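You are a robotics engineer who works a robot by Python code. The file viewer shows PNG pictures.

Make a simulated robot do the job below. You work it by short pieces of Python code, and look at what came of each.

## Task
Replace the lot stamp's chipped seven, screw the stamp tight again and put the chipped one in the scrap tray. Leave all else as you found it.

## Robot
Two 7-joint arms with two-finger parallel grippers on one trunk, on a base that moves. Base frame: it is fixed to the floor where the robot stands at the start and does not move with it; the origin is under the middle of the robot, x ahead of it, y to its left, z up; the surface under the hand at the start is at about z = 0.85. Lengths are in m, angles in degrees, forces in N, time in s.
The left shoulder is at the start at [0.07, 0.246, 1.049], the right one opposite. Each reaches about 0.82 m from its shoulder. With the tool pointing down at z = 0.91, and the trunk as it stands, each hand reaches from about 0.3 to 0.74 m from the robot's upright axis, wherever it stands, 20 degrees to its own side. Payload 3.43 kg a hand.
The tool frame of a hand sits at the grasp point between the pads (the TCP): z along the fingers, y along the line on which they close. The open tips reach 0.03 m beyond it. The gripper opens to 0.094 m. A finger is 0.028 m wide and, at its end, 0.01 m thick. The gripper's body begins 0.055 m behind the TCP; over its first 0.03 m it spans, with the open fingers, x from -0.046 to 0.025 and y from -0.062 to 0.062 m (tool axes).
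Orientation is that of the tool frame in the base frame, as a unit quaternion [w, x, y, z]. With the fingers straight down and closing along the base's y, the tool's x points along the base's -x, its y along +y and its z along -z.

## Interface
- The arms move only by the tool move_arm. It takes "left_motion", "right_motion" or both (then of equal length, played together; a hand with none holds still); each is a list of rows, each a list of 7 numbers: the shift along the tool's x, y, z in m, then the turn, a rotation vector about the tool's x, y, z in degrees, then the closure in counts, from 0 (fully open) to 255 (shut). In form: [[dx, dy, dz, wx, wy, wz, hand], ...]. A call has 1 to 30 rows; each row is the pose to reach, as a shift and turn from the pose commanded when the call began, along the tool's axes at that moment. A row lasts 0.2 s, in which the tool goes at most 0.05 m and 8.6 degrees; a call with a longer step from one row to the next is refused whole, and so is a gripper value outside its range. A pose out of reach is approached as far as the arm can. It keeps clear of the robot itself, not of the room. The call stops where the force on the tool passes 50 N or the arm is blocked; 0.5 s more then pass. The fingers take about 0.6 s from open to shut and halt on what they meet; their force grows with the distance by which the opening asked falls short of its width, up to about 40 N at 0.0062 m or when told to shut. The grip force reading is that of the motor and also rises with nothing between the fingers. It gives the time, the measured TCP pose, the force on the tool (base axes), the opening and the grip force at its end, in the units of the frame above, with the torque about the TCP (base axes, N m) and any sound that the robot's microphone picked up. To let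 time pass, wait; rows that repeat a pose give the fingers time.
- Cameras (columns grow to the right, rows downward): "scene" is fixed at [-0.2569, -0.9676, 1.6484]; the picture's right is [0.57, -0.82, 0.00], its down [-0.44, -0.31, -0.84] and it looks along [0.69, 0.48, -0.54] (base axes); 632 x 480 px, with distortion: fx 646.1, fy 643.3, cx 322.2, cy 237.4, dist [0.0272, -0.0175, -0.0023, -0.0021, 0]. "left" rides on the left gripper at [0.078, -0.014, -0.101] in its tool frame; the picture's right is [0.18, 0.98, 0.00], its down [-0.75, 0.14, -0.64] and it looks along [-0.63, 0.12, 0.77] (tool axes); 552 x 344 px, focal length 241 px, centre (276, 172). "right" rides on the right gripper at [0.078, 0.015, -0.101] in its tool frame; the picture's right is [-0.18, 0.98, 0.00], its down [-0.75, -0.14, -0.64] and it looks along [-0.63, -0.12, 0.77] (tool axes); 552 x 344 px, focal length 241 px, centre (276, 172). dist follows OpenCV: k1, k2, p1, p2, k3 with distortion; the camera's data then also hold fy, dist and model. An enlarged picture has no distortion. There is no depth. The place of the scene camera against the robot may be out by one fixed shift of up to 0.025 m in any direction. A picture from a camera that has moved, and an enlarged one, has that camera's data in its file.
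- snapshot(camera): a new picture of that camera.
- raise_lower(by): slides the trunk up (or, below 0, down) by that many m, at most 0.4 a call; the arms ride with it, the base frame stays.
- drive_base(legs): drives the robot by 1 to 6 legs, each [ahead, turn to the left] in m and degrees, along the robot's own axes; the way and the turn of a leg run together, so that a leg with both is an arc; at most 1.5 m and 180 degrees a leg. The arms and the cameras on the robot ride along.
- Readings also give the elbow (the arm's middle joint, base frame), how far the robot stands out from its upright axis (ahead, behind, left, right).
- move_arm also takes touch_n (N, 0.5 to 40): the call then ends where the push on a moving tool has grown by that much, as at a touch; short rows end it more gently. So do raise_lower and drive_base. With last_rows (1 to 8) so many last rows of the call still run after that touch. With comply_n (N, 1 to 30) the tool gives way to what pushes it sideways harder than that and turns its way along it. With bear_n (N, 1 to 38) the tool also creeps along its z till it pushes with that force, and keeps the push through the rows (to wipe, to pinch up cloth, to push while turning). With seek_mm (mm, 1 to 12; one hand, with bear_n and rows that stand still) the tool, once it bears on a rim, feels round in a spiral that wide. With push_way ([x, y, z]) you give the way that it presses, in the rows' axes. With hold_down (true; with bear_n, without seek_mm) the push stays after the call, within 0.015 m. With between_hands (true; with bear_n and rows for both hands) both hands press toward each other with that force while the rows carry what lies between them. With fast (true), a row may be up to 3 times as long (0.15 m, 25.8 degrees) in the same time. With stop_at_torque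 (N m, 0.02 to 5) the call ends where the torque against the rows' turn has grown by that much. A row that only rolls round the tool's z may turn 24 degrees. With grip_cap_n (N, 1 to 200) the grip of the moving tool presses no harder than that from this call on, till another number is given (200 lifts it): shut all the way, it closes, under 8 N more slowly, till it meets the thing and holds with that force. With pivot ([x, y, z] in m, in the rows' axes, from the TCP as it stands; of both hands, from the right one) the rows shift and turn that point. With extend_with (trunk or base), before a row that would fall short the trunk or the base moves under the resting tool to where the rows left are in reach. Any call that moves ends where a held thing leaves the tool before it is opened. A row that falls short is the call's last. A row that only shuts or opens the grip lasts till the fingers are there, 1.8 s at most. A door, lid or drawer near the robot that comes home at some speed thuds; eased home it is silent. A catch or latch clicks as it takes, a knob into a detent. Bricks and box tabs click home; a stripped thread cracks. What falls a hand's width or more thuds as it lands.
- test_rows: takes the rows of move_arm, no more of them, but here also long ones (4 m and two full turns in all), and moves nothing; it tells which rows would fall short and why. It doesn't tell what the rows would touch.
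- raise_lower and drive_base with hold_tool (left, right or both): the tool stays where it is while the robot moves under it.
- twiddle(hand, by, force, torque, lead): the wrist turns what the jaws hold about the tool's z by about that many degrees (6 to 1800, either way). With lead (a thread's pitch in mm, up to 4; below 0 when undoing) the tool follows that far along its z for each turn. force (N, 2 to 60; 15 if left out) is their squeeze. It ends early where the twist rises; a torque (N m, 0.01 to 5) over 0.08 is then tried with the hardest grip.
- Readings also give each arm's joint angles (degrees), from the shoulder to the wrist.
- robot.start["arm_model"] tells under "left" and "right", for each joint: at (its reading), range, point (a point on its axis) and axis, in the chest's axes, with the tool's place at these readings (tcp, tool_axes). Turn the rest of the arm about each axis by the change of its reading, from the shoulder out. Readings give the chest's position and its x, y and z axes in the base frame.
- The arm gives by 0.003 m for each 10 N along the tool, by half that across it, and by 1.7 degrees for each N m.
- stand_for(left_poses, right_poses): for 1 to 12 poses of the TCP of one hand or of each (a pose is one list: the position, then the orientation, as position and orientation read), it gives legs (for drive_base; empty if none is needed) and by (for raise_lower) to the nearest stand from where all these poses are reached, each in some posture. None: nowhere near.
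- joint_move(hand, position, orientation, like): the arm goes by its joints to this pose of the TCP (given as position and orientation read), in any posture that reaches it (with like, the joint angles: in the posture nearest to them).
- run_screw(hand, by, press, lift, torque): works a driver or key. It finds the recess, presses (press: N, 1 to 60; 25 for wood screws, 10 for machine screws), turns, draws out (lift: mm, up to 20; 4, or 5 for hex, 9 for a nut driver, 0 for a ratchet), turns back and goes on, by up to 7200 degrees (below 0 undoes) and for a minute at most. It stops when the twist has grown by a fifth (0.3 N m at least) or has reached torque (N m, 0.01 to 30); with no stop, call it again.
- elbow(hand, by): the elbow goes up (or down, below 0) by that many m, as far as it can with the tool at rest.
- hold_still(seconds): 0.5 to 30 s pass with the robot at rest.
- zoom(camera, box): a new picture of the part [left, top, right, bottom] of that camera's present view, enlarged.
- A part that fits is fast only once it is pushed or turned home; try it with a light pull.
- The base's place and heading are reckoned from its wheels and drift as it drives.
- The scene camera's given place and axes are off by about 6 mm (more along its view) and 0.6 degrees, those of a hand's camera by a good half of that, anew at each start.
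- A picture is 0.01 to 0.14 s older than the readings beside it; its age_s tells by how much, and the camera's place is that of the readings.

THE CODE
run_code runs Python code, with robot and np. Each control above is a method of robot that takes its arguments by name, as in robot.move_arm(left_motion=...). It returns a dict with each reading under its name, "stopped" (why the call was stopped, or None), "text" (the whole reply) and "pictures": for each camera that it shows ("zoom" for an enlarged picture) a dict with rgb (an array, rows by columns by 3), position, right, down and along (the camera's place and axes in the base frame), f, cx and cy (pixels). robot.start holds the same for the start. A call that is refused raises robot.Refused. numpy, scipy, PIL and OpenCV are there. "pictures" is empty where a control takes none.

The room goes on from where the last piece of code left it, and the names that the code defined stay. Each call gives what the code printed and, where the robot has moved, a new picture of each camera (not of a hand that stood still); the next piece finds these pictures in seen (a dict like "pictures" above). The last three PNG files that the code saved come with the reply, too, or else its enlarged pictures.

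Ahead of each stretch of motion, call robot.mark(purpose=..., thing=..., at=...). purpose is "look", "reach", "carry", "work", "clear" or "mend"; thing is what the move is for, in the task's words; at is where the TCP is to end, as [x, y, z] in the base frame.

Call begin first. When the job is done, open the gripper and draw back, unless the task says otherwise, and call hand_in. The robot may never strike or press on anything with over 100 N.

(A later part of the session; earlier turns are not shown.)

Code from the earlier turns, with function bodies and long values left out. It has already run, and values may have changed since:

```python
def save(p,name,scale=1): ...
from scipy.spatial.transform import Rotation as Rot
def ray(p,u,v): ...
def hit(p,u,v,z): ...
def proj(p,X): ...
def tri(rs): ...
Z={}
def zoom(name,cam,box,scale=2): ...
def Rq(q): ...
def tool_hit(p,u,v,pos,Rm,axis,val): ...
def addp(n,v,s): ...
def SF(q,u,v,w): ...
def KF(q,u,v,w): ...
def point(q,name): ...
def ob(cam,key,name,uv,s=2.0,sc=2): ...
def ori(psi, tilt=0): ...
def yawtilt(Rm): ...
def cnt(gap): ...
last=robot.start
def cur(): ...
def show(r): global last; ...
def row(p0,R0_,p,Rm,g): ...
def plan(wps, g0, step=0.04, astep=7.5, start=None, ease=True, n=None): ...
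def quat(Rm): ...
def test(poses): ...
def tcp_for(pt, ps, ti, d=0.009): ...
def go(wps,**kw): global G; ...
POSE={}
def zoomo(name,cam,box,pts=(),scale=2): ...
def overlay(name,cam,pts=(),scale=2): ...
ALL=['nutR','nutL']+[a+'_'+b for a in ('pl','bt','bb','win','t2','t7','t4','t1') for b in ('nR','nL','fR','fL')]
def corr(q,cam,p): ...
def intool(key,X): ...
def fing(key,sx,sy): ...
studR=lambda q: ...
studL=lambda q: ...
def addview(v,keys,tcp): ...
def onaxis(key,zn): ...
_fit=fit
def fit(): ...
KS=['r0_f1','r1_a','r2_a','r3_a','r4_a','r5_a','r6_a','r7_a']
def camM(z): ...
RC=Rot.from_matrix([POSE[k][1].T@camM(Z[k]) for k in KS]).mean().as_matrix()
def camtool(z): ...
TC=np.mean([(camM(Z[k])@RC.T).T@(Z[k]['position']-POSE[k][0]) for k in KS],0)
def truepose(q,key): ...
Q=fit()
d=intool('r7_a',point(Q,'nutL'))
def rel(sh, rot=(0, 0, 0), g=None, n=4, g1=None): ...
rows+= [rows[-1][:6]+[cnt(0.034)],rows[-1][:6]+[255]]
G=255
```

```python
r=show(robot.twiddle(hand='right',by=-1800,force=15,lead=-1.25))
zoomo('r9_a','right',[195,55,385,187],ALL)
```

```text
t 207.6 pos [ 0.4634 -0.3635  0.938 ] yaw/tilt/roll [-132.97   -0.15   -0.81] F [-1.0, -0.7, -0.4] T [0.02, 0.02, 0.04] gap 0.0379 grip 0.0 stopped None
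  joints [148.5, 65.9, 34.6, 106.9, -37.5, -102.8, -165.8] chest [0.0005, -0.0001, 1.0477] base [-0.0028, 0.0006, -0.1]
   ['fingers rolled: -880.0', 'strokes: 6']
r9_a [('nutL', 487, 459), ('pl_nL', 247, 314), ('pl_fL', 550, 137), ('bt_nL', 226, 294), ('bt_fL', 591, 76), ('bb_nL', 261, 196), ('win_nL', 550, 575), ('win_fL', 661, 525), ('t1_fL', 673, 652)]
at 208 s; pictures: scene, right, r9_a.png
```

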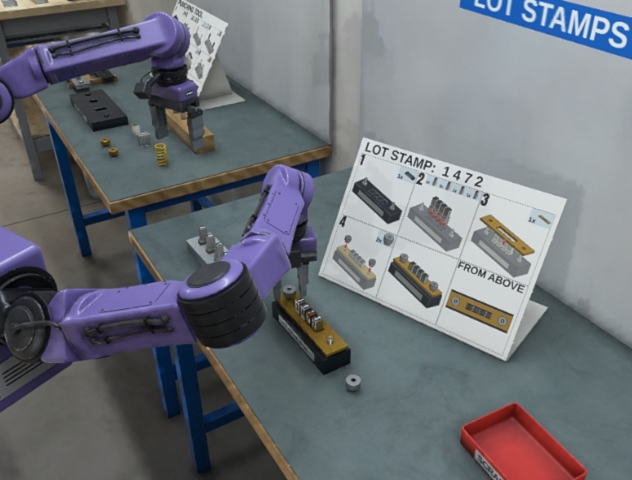

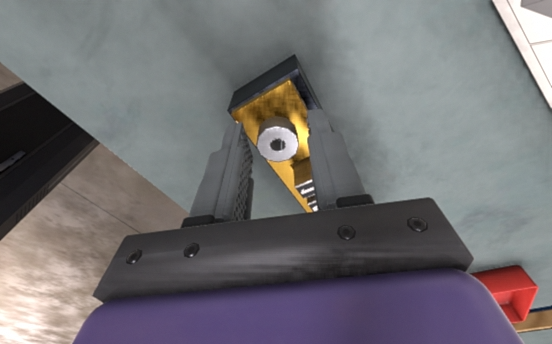

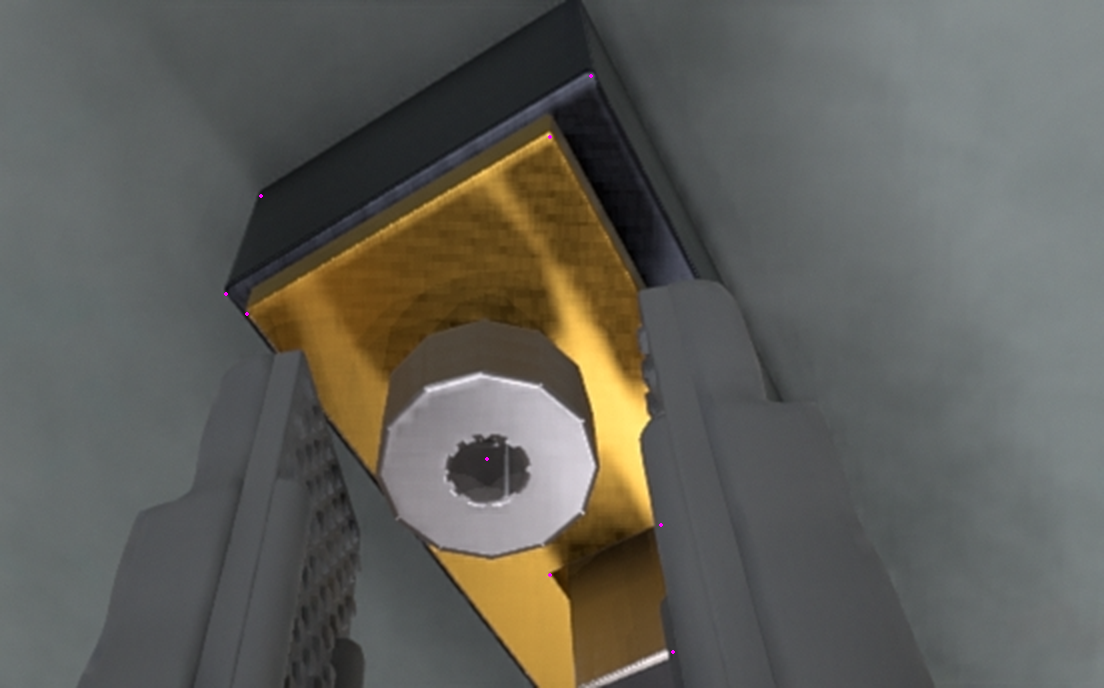

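```python
r=show(robot.twiddle(hand='right',by=-1200,force=15,lead=-1.25))
zoomo('r10_a','right',[195,55,385,187],ALL)
```

```text
t 281.3 pos [ 0.4638 -0.3629  0.9447] yaw/tilt/roll [-142.55   -0.51   -0.29] F [0.9, -0.4, 0.4] T [0.01, 0.03, -0.02] gap 0.0239 grip 12.2 stopped it has come off its thread and is still held
  joints [150.2, 64.7, 33.4, 106.5, -36.1, -103.2, -156.2] chest [0.001, -0.0012, 1.0465] base [-0.0028, 0.0006, -0.1]
   ['fingers rolled: -890.0', 'strokes: 6', 'stopped: it has come off its thread and is still held']
r10_a [('nutL', 485, 430), ('pl_nL', 248, 327), ('pl_fL', 500, 111), ('bt_nL', 232, 312), ('bt_fL', 537, 46), ('bb_nL', 263, 215), ('win_nL', 582, 536), ('win_fL', 681, 471), ('t4_fL', 780, 676), ('t1_nL', 612, 644), ('t1_fR', 754, 649), ('t1_fL', 699, 592)]
at 281 s; pictures: scene, right, r10_a.png
```

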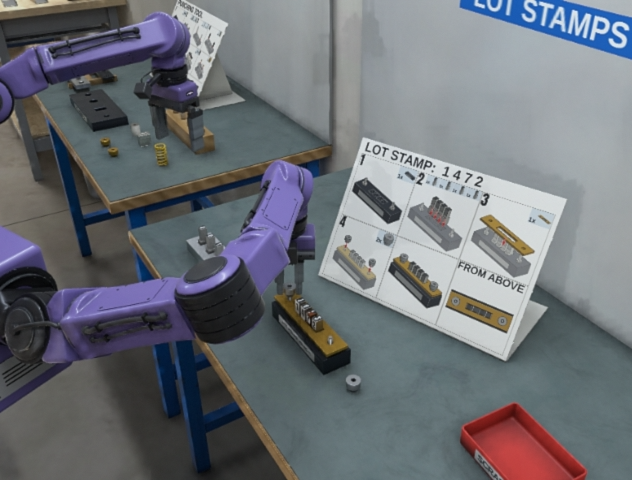

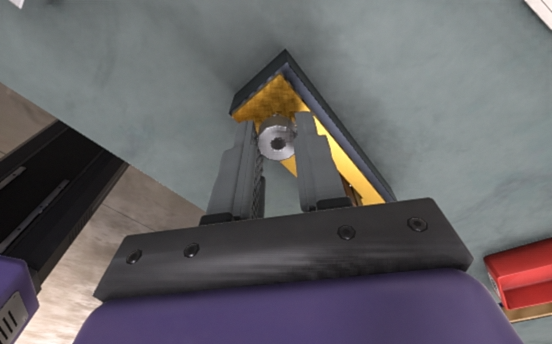

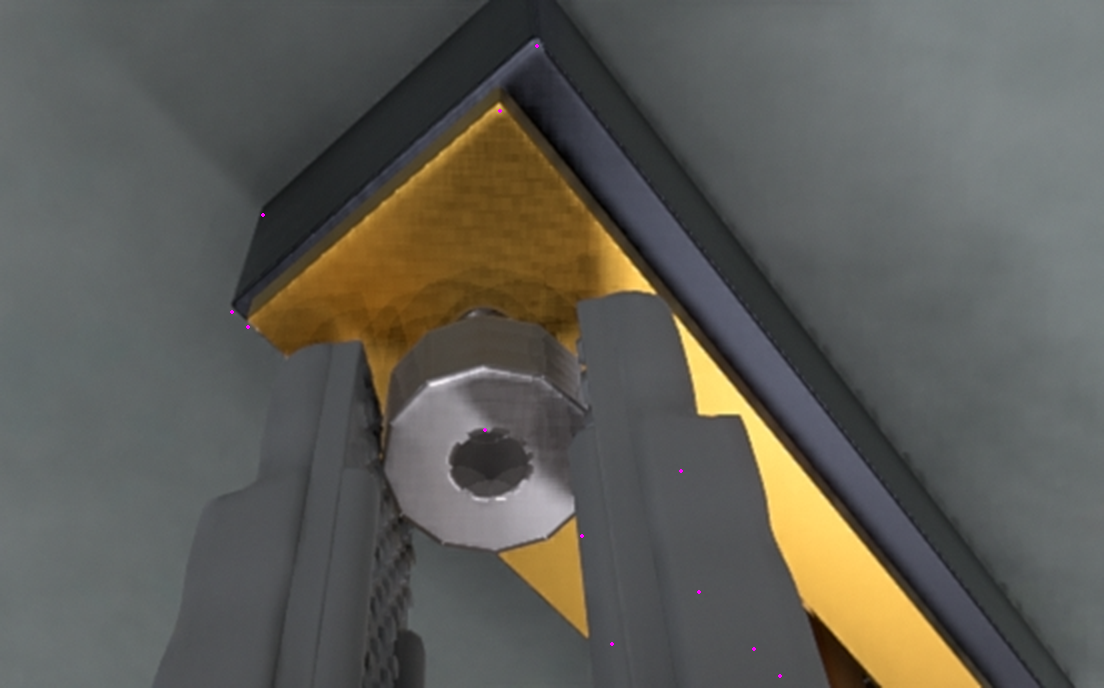

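```python
def cur():
    p=np.array(last['right_position']);Rm=Rq(last['right_orientation'])
    z=robot.snapshot(camera='right')['pictures']['right']; p2,R2=camtool(z)
    return (p+p2)/2,Rot.from_matrix([Rm,R2]).mean().as_matrix()
def show(r):
    global last
    last=r; p=np.array(r['right_position']);Rm=Rq(r['right_orientation'])
    print('t',r['t'],'pos',p,'yaw/tilt/roll',np.round(yawtilt(Rm),2),'F',r['right_contact_force'],'T',r['right_wrist_torque'],'gap',r['right_finger_gap'],'grip',r['right_grasp_force'],'stopped',r['stopped'])
    print('  joints',r['right_joint angles'])
    extra=[l for l in r['text'].split('\n') if not l.startswith(('left_','right_','t:','trunk travel','robot x','stands out','chest ','stopped'))]
    if extra: print('  ',extra)
    return r
addview('v8',['r8_a'],POSE['r8_a'][0]);addview('v9',['r9_a'],POSE['r9_a'][0]);addview('v10',['r10_a'],POSE['r10_a'][0])
for n,uv in {'nutL':(489,465),'t1_nR':(465,21),'t1_nL':(494,168),'t1_fR':(307,54),'t1_fL':(345,197)}.items(): ob('right','r8_a',n,uv,2.5)
for n,uv in {'pl_nL':(247,311),'pl_fL':(551,133),'bt_nL':(226,291),'bt_fL':(592,73),'bb_nL':(261,193),'win_nL':(550,573)}.items(): ob('right','r9_a',n,uv,2.5)
for n,uv in {'pl_nL':(248,321),'pl_fL':(500,103),'bt_nL':(233,305),'bt_fL':(537,39),'bb_nL':(263,208)}.items(): ob('right','r10_a',n,uv,2.5)
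p,Rm=cur(); ps=yawtilt(Rm)[0]%360; G=255
offL=dict(pos=p.copy(),psi=ps)
parkL=SF(Q,0.147,0,0.040)
robot.mark(purpose='carry',thing='left thumb nut, to the bench',at=list(map(float,parkL)))
m=SF(Q,0.112,0,0)
r=go([(p+[0,0,0.016],ps,0,255),(np.array([m[0],m[1],p[2]+0.018]),ps-6,0,255),(parkL+[0,0,0.045],ps-15,0,255),(parkL+[0,0,0.005],ps-15,0,255)],step=0.02)
r=show(robot.move_arm(right_motion=[[0,0,d,0,0,0,255] for d in (0.002,0.004,0.006,0.008,0.010)],touch_n=3))
zoomo('r11_a','right',[195,55,385,187],ALL)
p,Rm=cur(); parkLp=dict(pos=p.copy(),psi=yawtilt(Rm)[0]%360); print(parkLp)
```

```text
t 283.7 pos [ 0.4908 -0.294   0.8959] yaw/tilt/roll [-157.4    0.     0. ] F [-0.2, 0.3, -0.6] T [0.0, -0.01, 0.03] gap 0.0235 grip 38.3 stopped None
  joints [138.0, 52.5, 37.3, 105.7, -40.7, -86.9, -140.7]
   ["right joints allow a turn about the tool's z of: [340.0, -40.0]"]
t 285.3 pos [ 0.4907 -0.2941  0.8895] yaw/tilt/roll [-157.4    0.     0. ] F [0.1, -0.2, 1.3] T [-0.01, 0.01, 0.0] gap 0.0235 grip 37.7 stopped stopped in row 5 (right hand): the force on the tool changed by as much as was asked; the commanded pose now lies on the row's line, as far along as the tool got
  joints [136.4, 53.0, 38.3, 105.7, -42.0, -86.7, -140.3]
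   ["right joints allow a turn about the tool's z of: [340.0, -40.0]"]
r11_a [('pl_fL', 1003, 678), ('bt_fL', 1011, 572), ('bb_nL', 658, 669), ('bb_fL', 927, 416)]
{'pos': array([ 0.4918, -0.2943,  0.8903]), 'psi': np.float64(202.5826861312817)}
at 285 s; pictures: scene, right, r11_a.png
```

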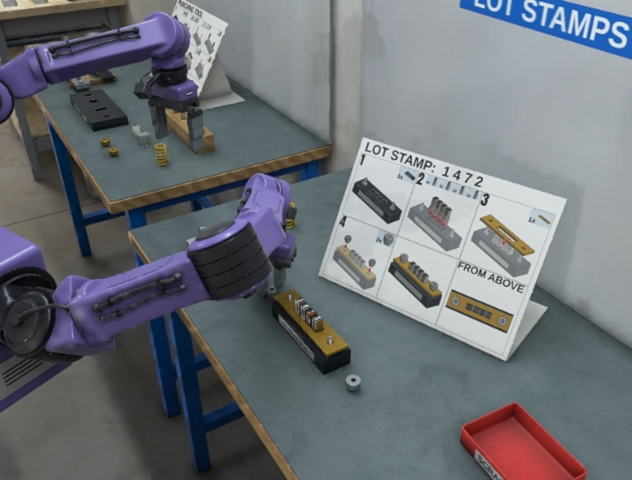

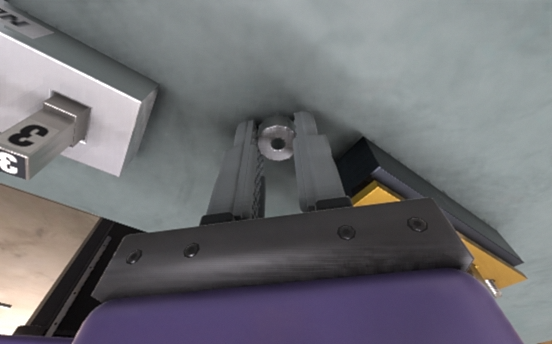

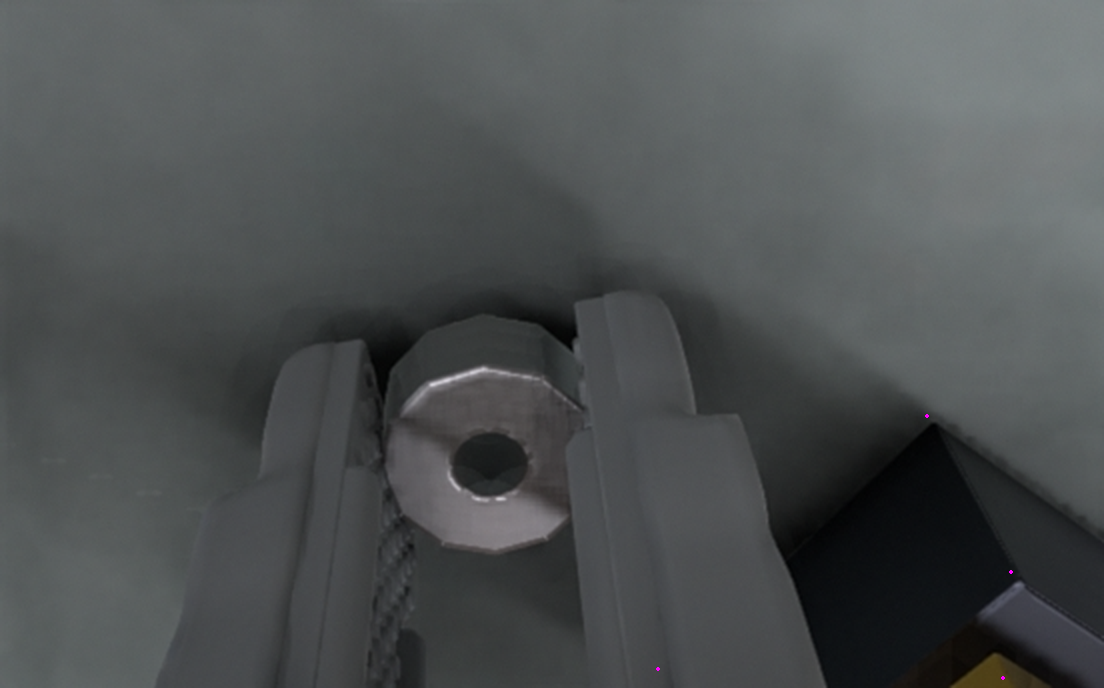

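```python
KALL=[a+'_'+b for a in ('rk','rkb','k3','k7','k6','k5') for b in ('nR','nL','fR','fL')]
zoomo('r11_b','right',[0,0,290,185],KALL)
PSI=np.degrees(Q['sth'])+90
p=parkLp['pos']; ps=parkLp['psi']
robot.mark(purpose='clear',thing='left thumb nut',at=list(map(float,p+[0,0,0.08])))
r=show(robot.move_arm(right_motion=[[0,0,0,0,0,0,cnt(0.038)]])); G=cnt(0.038)
robot.mark(purpose='reach',thing="the stamp's cover plate",at=list(map(float,SF(Q,0,0,0.069))))
r=go([(p+[0,0,0.03],ps,0,G),(SF(Q,0.125,0,0.118),ps-25,0,G),(SF(Q,0.05,0,0.128),ps-85,0,cnt(0.05)),(SF(Q,0,0,0.118),PSI,0,cnt(0.058))],step=0.035)
zoomo('r12_a','right',[165,0,385,200],ALL+[studR,studL])
```

```text
r11_b [('rk_nR', 446, 654), ('rk_fR', 528, 378), ('rkb_nR', 512, 566), ('rkb_fR', 597, 309), ('k3_nR', 118, 665), ('k3_fR', 117, 583)]
t 285.8 pos [ 0.4908 -0.2943  0.8892] yaw/tilt/roll [-157.4    0.     0. ] F [-0.6, -0.5, 1.5] T [0.01, -0.02, -0.01] gap 0.0378 grip 0.0 stopped None
  joints [136.4, 53.0, 38.3, 105.7, -42.0, -86.7, -140.4]
   ["right joints allow a turn about the tool's z of: [340.0, -40.0]"]
t 291.1 pos [ 0.4365 -0.4306  0.9657] yaw/tilt/roll [67.   -0.09  0.35] F [0.3, -0.3, 0.0] T [0.01, 0.01, -0.01] gap 0.0585 grip 0.0 stopped None
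  joints [169.4, 73.8, 19.0, 106.0, -34.7, -114.0, -8.8]
   ["right joints allow a turn about the tool's z of: [180.0, -170.0]"]
r12_a [('nutL', 616, 663), ('pl_nL', 696, 658), ('pl_fL', 550, 679), ('bt_nL', 710, 627), ('bt_fL', 530, 653), ('bb_nL', 695, 559), ('bb_fL', 532, 584), ('win_nR', 573, 181), ('win_nL', 627, 508), ('win_fR', 481, 200), ('win_fL', 556, 520), ('t2_nR', 567, 232), ('t2_nL', 581, 307), ('t2_fR', 487, 248), ('t2_fL', 504, 322), ('t7_nR', 587, 342), ('t7_nL', 598, 406), ('t7_fR', 512, 356), ('t7_fL', 527, 418), ('t4_nR', 603, 435), ('t4_nL', 613, 490), ('t4_fR', 534, 447), ('t4_fL', 547, 501), ('t1_nR', 617, 515), ('t1_nL', 625, 562), ('t1_fR', 553, 525), ('t1_fL', 564, 572), ('.', 614, 641)]
at 291 s; pictures: scene, right, r11_b.png, r12_a.png
```

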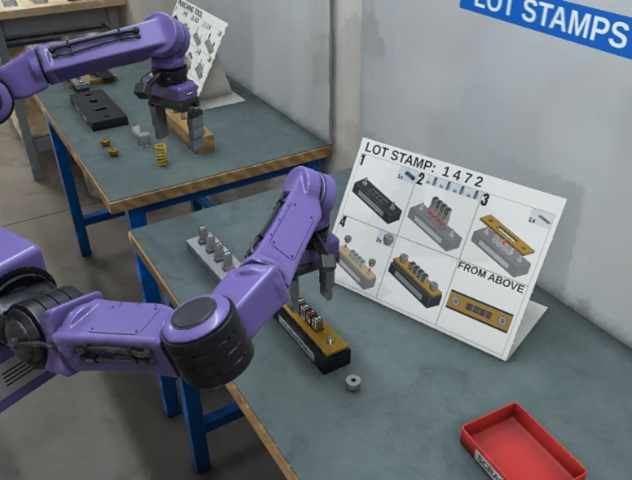

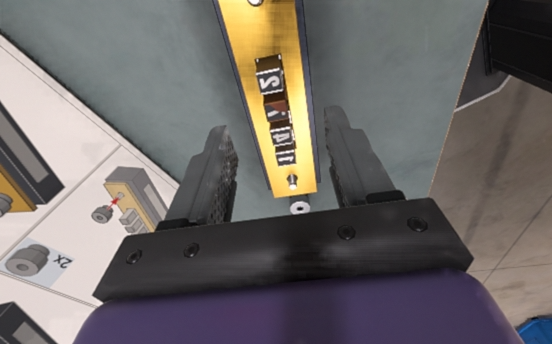

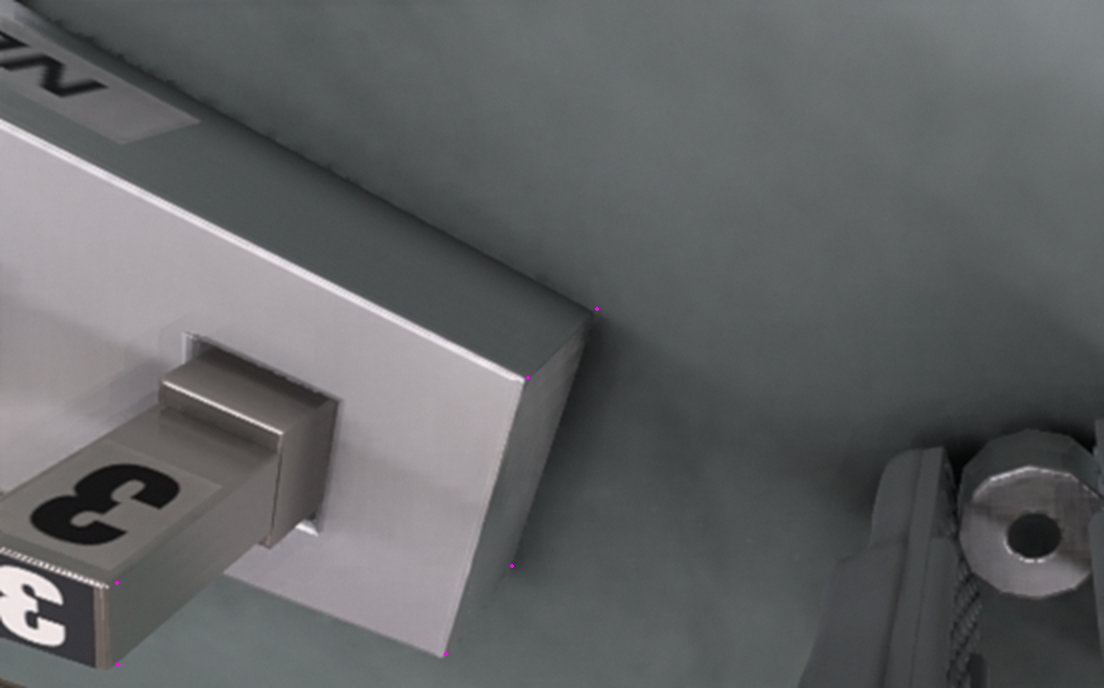

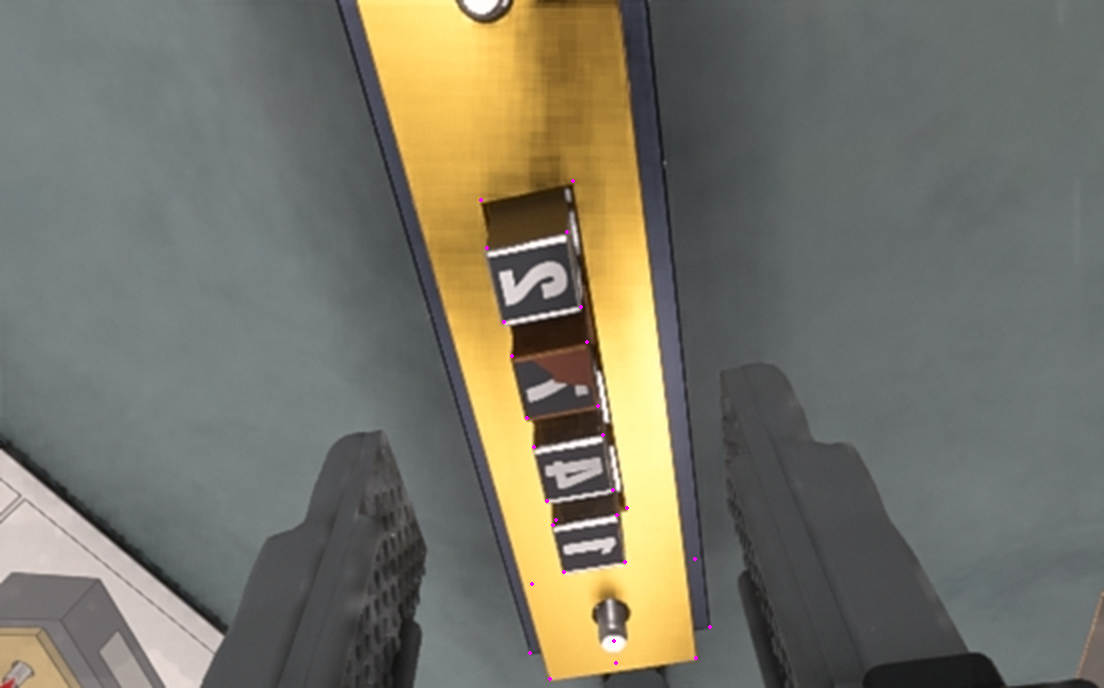

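```python
addview('v11',['r11_a','r11_b'],POSE['r11_a'][0]);addview('v12',['r12_a'],POSE['r12_a'][0])
for n,uv in {'rk_nR':(444,657),'rk_fR':(525,380),'rkb_fR':(595,313),'k3_nR':(108,668),'k3_fR':(108,585)}.items(): ob('right','r11_b',n,uv,2.5)
for n,uv in {'bb_fL':(935,422),'bt_fL':(1020,580)}.items(): ob('right','r11_a',n,uv,3)
for n,uv in {'pl_nL':(696,658),'pl_fL':(550,679),'bt_nL':(710,628),'bt_fL':(531,654),'win_nR':(573,184),'win_fR':(482,203),'t2_nR':(567,235),'t2_nL':(581,310),'t2_fR':(487,250),'t2_fL':(504,325),'t7_nR':(587,344),'t7_fR':(512,358),'t7_fL':(527,420),'t4_nR':(603,436),'t4_nL':(613,491),'t4_fR':(534,448),'t4_fL':(547,502),'t1_nL':(625,563),'t1_fL':(564,573)}.items(): ob('right','r12_a',n,uv,2)
ob('right','r12_a',studL,(614,642),2)
Q=fit()
def delta(key,X,Rt):
    # shift and turn, in the tool frame of that view, that bring the tool to (X,Rt)
    p,Rm=truepose(Q,key); return Rm.T@(X-p),np.degrees(Rot.from_matrix(Rm.T@Rt).as_rotvec())
PSI=np.degrees(Q['sth'])+90
sh,ro=delta('r12_a',SF(Q,0,0,Q['ph']-0.006+0.030-0.0003),ori(PSI)); print(sh,ro)
rows=rel(sh,ro,n=5,g1=cnt(0.054)); rows+=[rows[-1]]
r=show(robot.move_arm(right_motion=rows)); G=cnt(0.054)
zoomo('r13_a','right',[165,20,385,220],ALL+[studR,studL])
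```

```text
rms 0.5240921458893427
right_tx=-1.39(0.32) right_rx=0.04(0.11) right_ty=-1.31(0.48) right_ry=0.17(0.12) right_tz=-1.78(0.76) right_rz=0.15(0.11) sx=436.29(0.33) sy=-429.55(0.33) z0=848.68(0.84) sth=-22.81(0.14) bl=94.67(0.28) bw=27.78(0.11) bh=33.63(0.28) pl=94.80(0.28) pw=21.74(0.09) ph=45.74(0.29) nd=71.96(0.23) nh=65.67(0.41) pitch=19.95(0.07) tw=6.68(0.04) td=7.13(0.04) th=69.82(0.37) wl=38.51(0.15) ww=9.00(0.09) kx=511.09(0.82) ky=-125.55(0.95) kth=-20.71(0.15) kl=89.57(0.33) kw=29.71(0.13) kh=26.06(0.34) kp=40.07(0.15) kt=64.21(0.36) fw=13.82(0.19) fo=0.70(0.21) fz=30.00(0.48) v0_dx=0.11(0.62) v0_dy=-0.45(0.53) v0_dz=1.06(0.64) v1_dx=0.59(0.43) v1_dy=0.06(0.45) v1_dz=-0.87(0.45) v2_dx=1.25(0.45) v2_dy=0.37(0.44) v2_dz=0.36(0.52) v3_dx=0.51(0.44) v3_dy=-1.06(0.48) v3_dz=0.15(0.65) v4_dx=0.67(0.44) v4_dy=-0.26(0.47) v4_dz=0.27(0.59) v5_dx=-0.96(0.51) v5_dy=0.40(0.46) v5_dz=-0.07(0.57) fx=-0.01(0.10) fy=-0.01(0.09) sh=57.76(0.44) v6_dx=-0.92(0.57) v6_dy=1.19(0.59) v6_dz=-1.02(0.52) v7_dx=-0.42(0.46) v7_dy=1.19(0.50) v7_dz=0.70(0.84) gz5=19.23(0.71) gz6=20.00(3.00) v8_dx=0.18(0.45) v8_dy=-0.67(0.47) v8_dz=-0.01(0.73) v9_dx=-0.17(0.50) v9_dy=-0.10(0.49) v9_dz=0.01(0.66) v10_dx=-0.46(0.54) v10_dy=-0.22(0.48) v10_dz=0.49(0.80) v11_dx=-0.05(0.57) v11_dy=0.43(0.56) v11_dz=-1.44(0.53) v12_dx=-0.19(0.40) v12_dy=-0.35(0.42) v12_dz=0.35(0.59)
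  big s0_stamp win_nL [-1.995  -2.6013]
  big r0_rack k6_nR [2.5023 0.0392]

[-0.0011  0.0005  0.0472] [ 0.3627  0.1173 -0.3314]
t 292.9 pos [ 0.436  -0.4276  0.9186] yaw/tilt/roll [67.57  0.22 -0.13] F [-0.7, 0.8, -0.1] T [-0.03, -0.02, 0.0] gap 0.0541 grip 0.1 stopped None
  joints [160.0, 80.2, 25.1, 108.9, -43.5, -111.9, -8.2]
   ["right joints allow a turn about the tool's z of: [180.0, -160.0]"]
r13_a [('bt_nL', 732, 681), ('bb_nL', 713, 590), ('bb_fL', 524, 614), ('win_nR', 579, 187), ('win_nL', 638, 565), ('win_fR', 461, 209), ('win_fL', 553, 576), ('t2_nR', 571, 267), ('t2_nL', 587, 359), ('t2_fR', 463, 286), ('t2_fL', 486, 375), ('t7_nR', 594, 400), ('t7_nL', 607, 474), ('t7_fR', 497, 415), ('t7_fL', 516, 488), ('t4_nR', 613, 508), ('t4_nL', 624, 569), ('t4_fR', 525, 520), ('t4_fL', 540, 580), ('t1_nR', 629, 596), ('t1_nL', 637, 648), ('t1_fR', 547, 607), ('t1_fL', 561, 657)]
at 293 s; pictures: scene, right, r13_a.png
```

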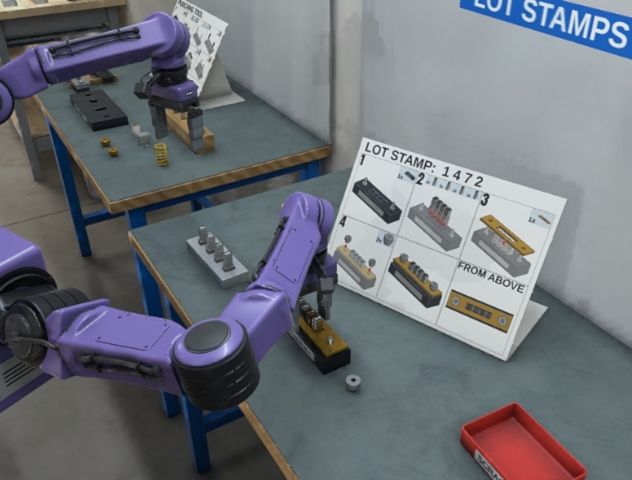

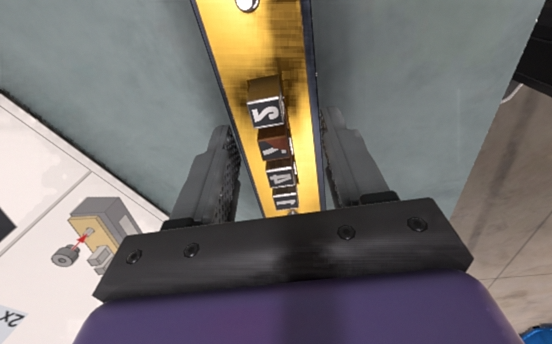

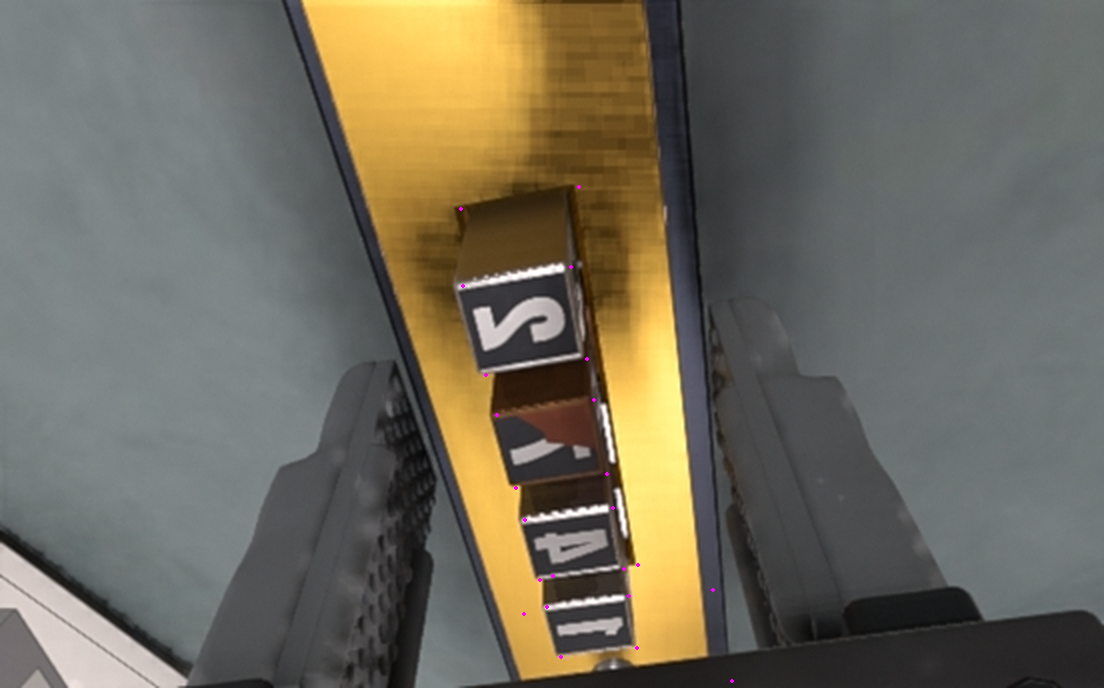

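```python
addview('v13',['r13_a'],POSE['r13_a'][0])
for n,uv in {'win_nR':(573,185),'win_fR':(455,207),'win_nL':(634,565),'t2_nR':(565,264),'t2_nL':(581,357),'t2_fR':(457,284),'t2_fL':(480,373),'t7_nR':(588,398),'t7_nL':(601,472),'t7_fR':(491,413),'t7_fL':(510,486),'t4_nR':(608,506),'t4_nL':(619,567),'t4_fR':(520,518),'t4_fL':(535,578),'t1_nL':(632,646),'t1_fL':(556,655)}.items(): ob('right','r13_a',n,uv,2)
def fit(show_=False):
    import io,contextlib
    b=io.StringIO()
    with contextlib.redirect_stdout(b): q=_fit()
    for l in b.getvalue().split('\n'):
        if show_ or not l.startswith('right_'): print(l)
    return q
Q=fit()
PSI=np.degrees(Q['sth'])+90
sh,ro=delta('r13_a',SF(Q,0,0,Q['ph']-0.006+0.030-0.0003),ori(PSI)); print(sh,ro)
```

```text
rms 0.5091888756749227
  big s0_stamp win_nL [-2.0271 -2.681 ]
  big r0_rack k6_nR [2.5032 0.047 ]

[ 0.001  -0.0006  0.0004] [-0.0086 -0.31    0.4201]
at 293 s; pictures: none, as the robot has not moved
```

```python
r=show(robot.move_arm(right_motion=[[*map(float,sh),*map(float,ro),cnt(0.049)],[*map(float,sh),*map(float,ro),255]])); G=255
zoomo('r14_a','right',[165,20,385,220],ALL+[studR,studL])
plate_grip=cur()
robot.mark(purpose='carry',thing="the stamp's cover plate, to the bench",at=list(map(float,SF(Q,0,-0.085,0.03))))
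r=show(robot.move_arm(right_motion=[[0,0,-z,0,0,0,255] for z in (0.003,0.008,0.013,0.018,0.023,0.028,0.033,0.038,0.042)],touch_n=14))
zoomo('r15_a','right',[165,0,385,200],ALL+[studR,studL])
```

```text
t 293.7 pos [ 0.4364 -0.428   0.9191] yaw/tilt/roll [67.    0.03 -0.25] F [-0.3, 0.2, 0.7] T [0.03, 0.05, 0.08] gap 0.0438 grip 40.3 stopped None
  joints [156.8, 81.4, 29.1, 108.8, -43.8, -113.2, -7.0]
   ["right joints allow a turn about the tool's z of: [180.0, -160.0]"]
r14_a [('bt_nL', 737, 679), ('bb_nL', 718, 588), ('bb_fL', 530, 613), ('win_nR', 578, 190), ('win_nL', 642, 564), ('win_fR', 461, 213), ('win_fL', 557, 576), ('t2_nR', 570, 270), ('t2_nL', 587, 361), ('t2_fR', 462, 290), ('t2_fL', 487, 378), ('t7_nR', 595, 401), ('t7_nL', 608, 475), ('t7_fR', 498, 417), ('t7_fL', 518, 489), ('t4_nR', 615, 508), ('t4_nL', 626, 568), ('t4_fR', 527, 521), ('t4_fL', 543, 580), ('t1_nR', 631, 596), ('t1_nL', 641, 646), ('t1_fR', 551, 606), ('t1_fL', 564, 656)]
t 296.0 pos [ 0.4373 -0.4295  0.9599] yaw/tilt/roll [67.   -0.03 -0.16] F [-0.4, -0.7, -3.1] T [0.03, 0.02, -0.01] gap 0.0437 grip 40.1 stopped None
  joints [154.3, 80.5, 37.6, 106.8, -36.7, -121.7, -2.4]
   ["right joints allow a turn about the tool's z of: [180.0, -170.0]"]
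r15_a [('nutL', 618, 676), ('pl_nL', 701, 671), ('bt_nL', 716, 639), ('bt_fL', 532, 663), ('bb_nL', 700, 568), ('bb_fL', 535, 593), ('win_nR', 578, 186), ('win_nL', 631, 519), ('win_fR', 484, 205), ('win_fL', 559, 530), ('t2_nR', 572, 239), ('t2_nL', 585, 316), ('t2_fR', 488, 256), ('t2_fL', 506, 331), ('t7_nR', 591, 351), ('t7_nL', 602, 416), ('t7_fR', 514, 365), ('t7_fL', 529, 429), ('t4_nR', 607, 446), ('t4_nL', 617, 502), ('t4_fR', 536, 458), ('t4_fL', 549, 512), ('t1_nR', 621, 527), ('t1_nL', 629, 575), ('t1_fR', 555, 537), ('t1_fL', 566, 585), ('.', 617, 654)]
at 296 s; pictures: scene, right, r14_a.png, r15_a.png
```

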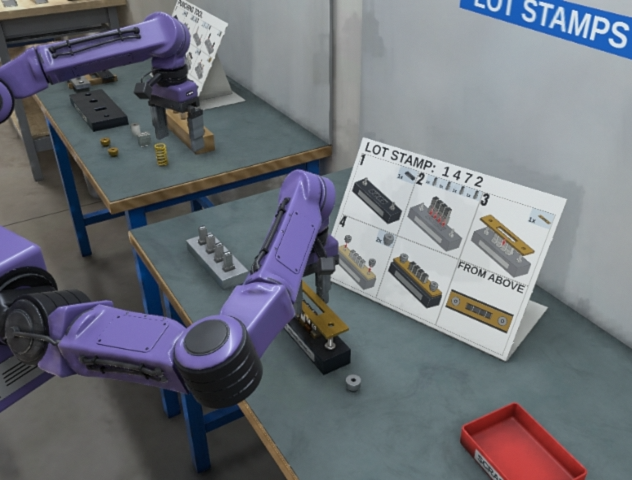

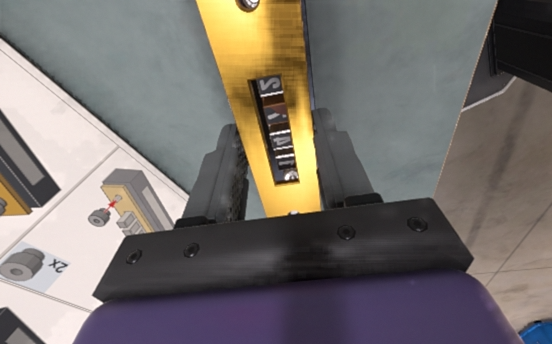

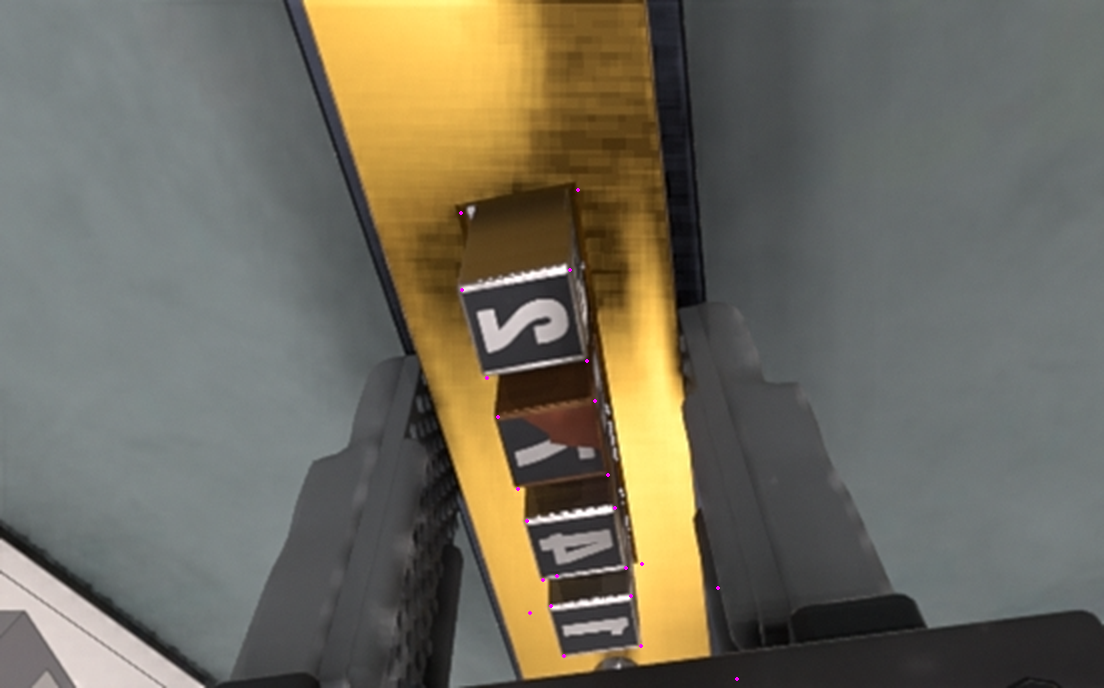

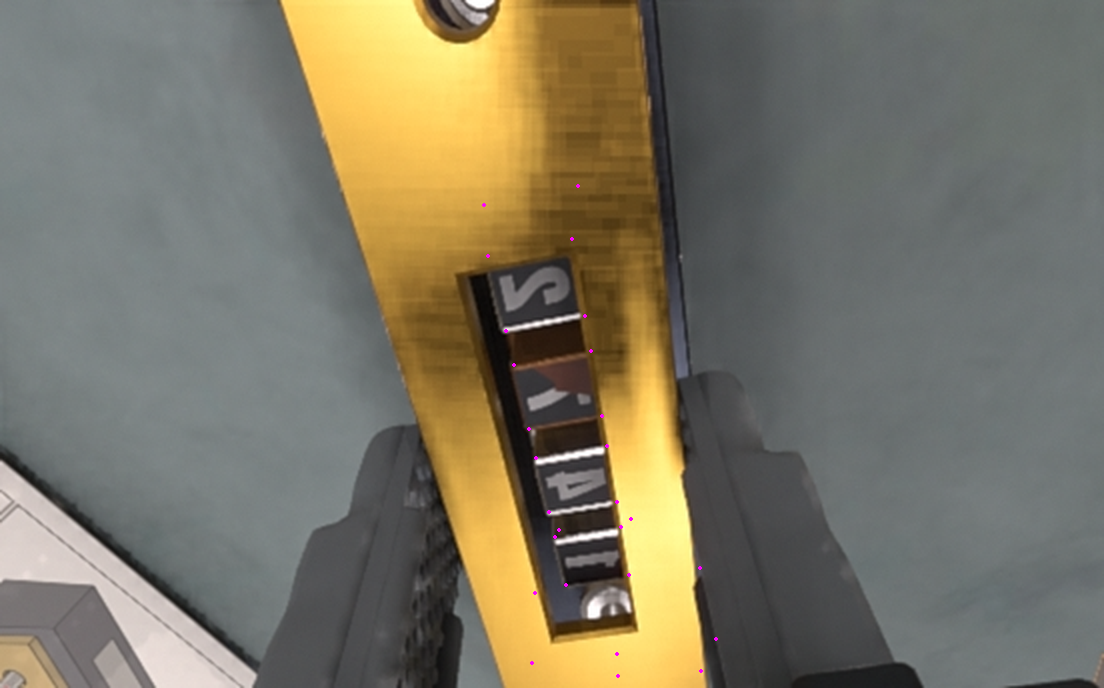

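```python
r=go([(SF(Q,0,-0.035,0.115),PSI,0,255),(SF(Q,0,-0.074,0.098),PSI,0,255),(SF(Q,0,-0.082,0.065),PSI,0,255),(SF(Q,0,-0.082,0.035),PSI,0,255)],step=0.02)
r=show(robot.move_arm(right_motion=[[0,0,d,0,0,0,255] for d in (0.002,0.004,0.006,0.008,0.010)],touch_n=4))
zoomo('r16_a','right',[110,0,430,220],ALL+[studR,studL])
p,Rm=cur(); parkP=dict(pos=p.copy(),psi=yawtilt(Rm)[0]%360); print(parkP)
```

```text
t 298.3 pos [ 0.3581 -0.3983  0.8858] yaw/tilt/roll [67.41 -0.32  0.06] F [-0.1, -1.5, -3.7] T [0.01, 0.0, 0.02] gap 0.0437 grip 39.7 stopped None
  joints [148.0, 103.7, 42.4, 128.3, -44.8, -132.0, 10.5]
   ["right joints allow a turn about the tool's z of: [160.0, -200.0]"]
t 299.8 pos [ 0.3596 -0.3982  0.8804] yaw/tilt/roll [67.41 -0.32  0.06] F [0.0, 0.8, -1.6] T [0.03, -0.06, 0.02] gap 0.0437 grip 40.3 stopped stopped in row 5 (right hand): the force on the tool changed by as much as was asked; the commanded pose now lies on the row's line, as far along as the tool got
  joints [148.6, 104.5, 40.8, 128.4, -46.4, -131.4, 9.8]
   ["right joints allow a turn about the tool's z of: [170.0, -200.0]"]
r16_a [('win_nR', 1, 446)]
{'pos': array([ 0.3598, -0.3981,  0.8802]), 'psi': np.float64(67.43613646885744)}
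at 300 s; pictures: scene, right, r16_a.png
```

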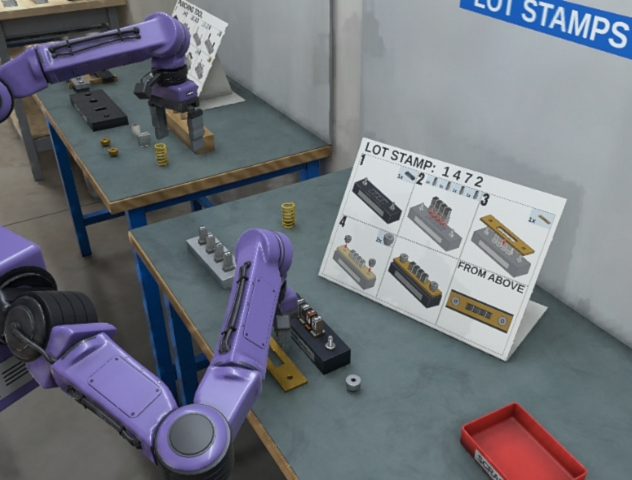

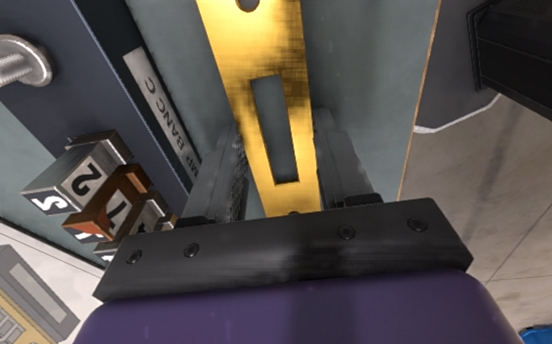

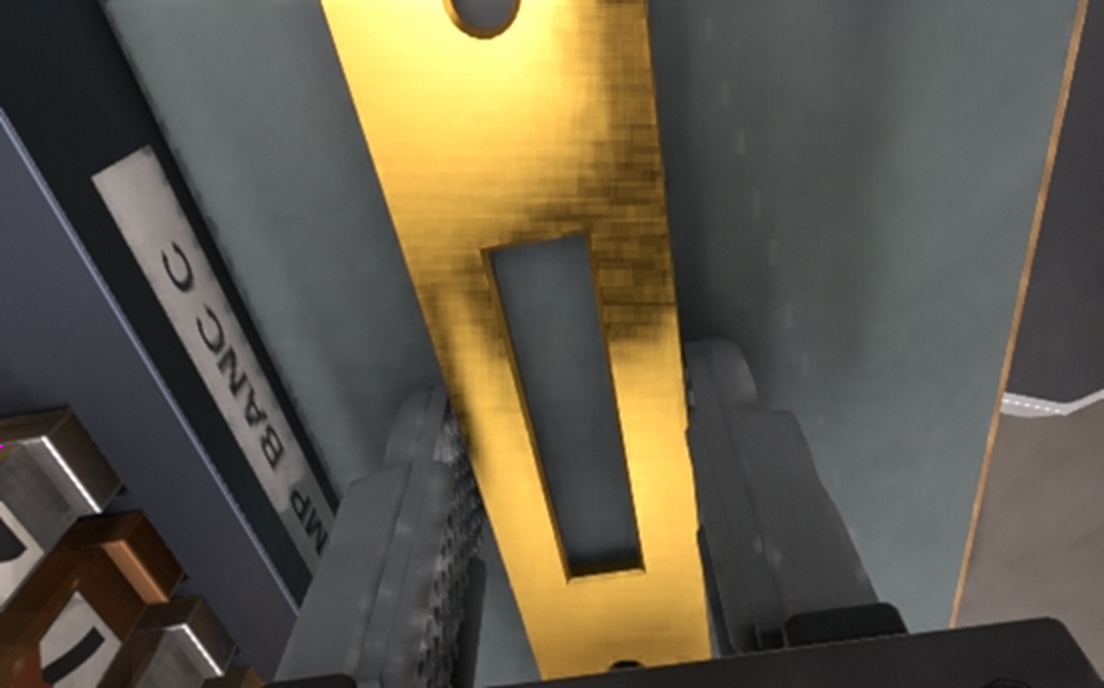

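```python
zoomo('r16_b','right',[0,100,220,270],ALL+[studR,studL])
def tcp_for(pt,ps,ti,d=0.010):
    Rm=ori(ps,ti); x0=ori(ps)[:,0]; a=np.radians(abs(ti)); sg=np.sign(ti)
    off=(d/np.tan(a)-d*np.tan(a))/2
    corner=pt-np.array([0,0,d])-sg*x0*off
    return corner-Rm@np.array([-sg*0.014,0,0.0305])
k7=point(Q,'k7_cc');t7=point(Q,'t7_cc'); KPS=np.degrees(Q['kth'])+90
sc=corr(Q,'scene',robot.start['pictures']['scene'])
zoomo('s_tray','scene',[450,385,610,480],[],1.5)
AL=40
def test(poses):
    p0,R0_=cur()
    rows=[row(p0,R0_,p,ori(ps,ti),100) for p,ps,ti in poses]
    print(robot.test_rows(right_motion=rows)['text'])
up=np.array([0,0,1.])
T7=tcp_for(t7,PSI,AL);K7=tcp_for(k7,KPS+180,AL)
test([(cur()[0]+0.1*up,PSI,0),(T7+0.03*up,PSI,AL),(T7,PSI,AL),(T7+0.07*up,PSI,AL),(np.array([0.41,-0.80,0.97]),PSI,AL),(np.array([0.41,-0.81,0.915]),PSI,AL),(SF(Q,-0.1,0,0.16),PSI+60,10),(SF(Q,0.1,0,0.16),PSI+130,20),(K7+0.05*up,KPS+180,AL),(K7,KPS+180,AL),(K7+0.07*up,KPS+180,AL),(SF(Q,0.15,0,0.16),PSI+90,AL),(T7+0.07*up,PSI,AL)])
```

```text
r16_b [('bt_nL', 940, 678), ('bb_nL', 960, 537), ('bb_fL', 729, 564), ('win_nR', 380, 173), ('win_nL', 707, 583), ('win_fR', 229, 199), ('win_fL', 600, 595), ('t2_nR', 219, 345), ('t2_nL', 325, 444), ('t2_fR', 79, 366), ('t2_fL', 195, 462), ('t7_nR', 370, 487), ('t7_nL', 451, 562), ('t7_fR', 245, 503), ('t7_fL', 335, 577), ('t4_nR', 487, 596), ('t4_nL', 551, 656), ('t4_fR', 374, 609), ('t4_fL', 446, 667), ('t1_nR', 579, 683)]
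s_tray []
every row is in reach
at 300 s; pictures: scene, r16_b.png, s_tray.png
```

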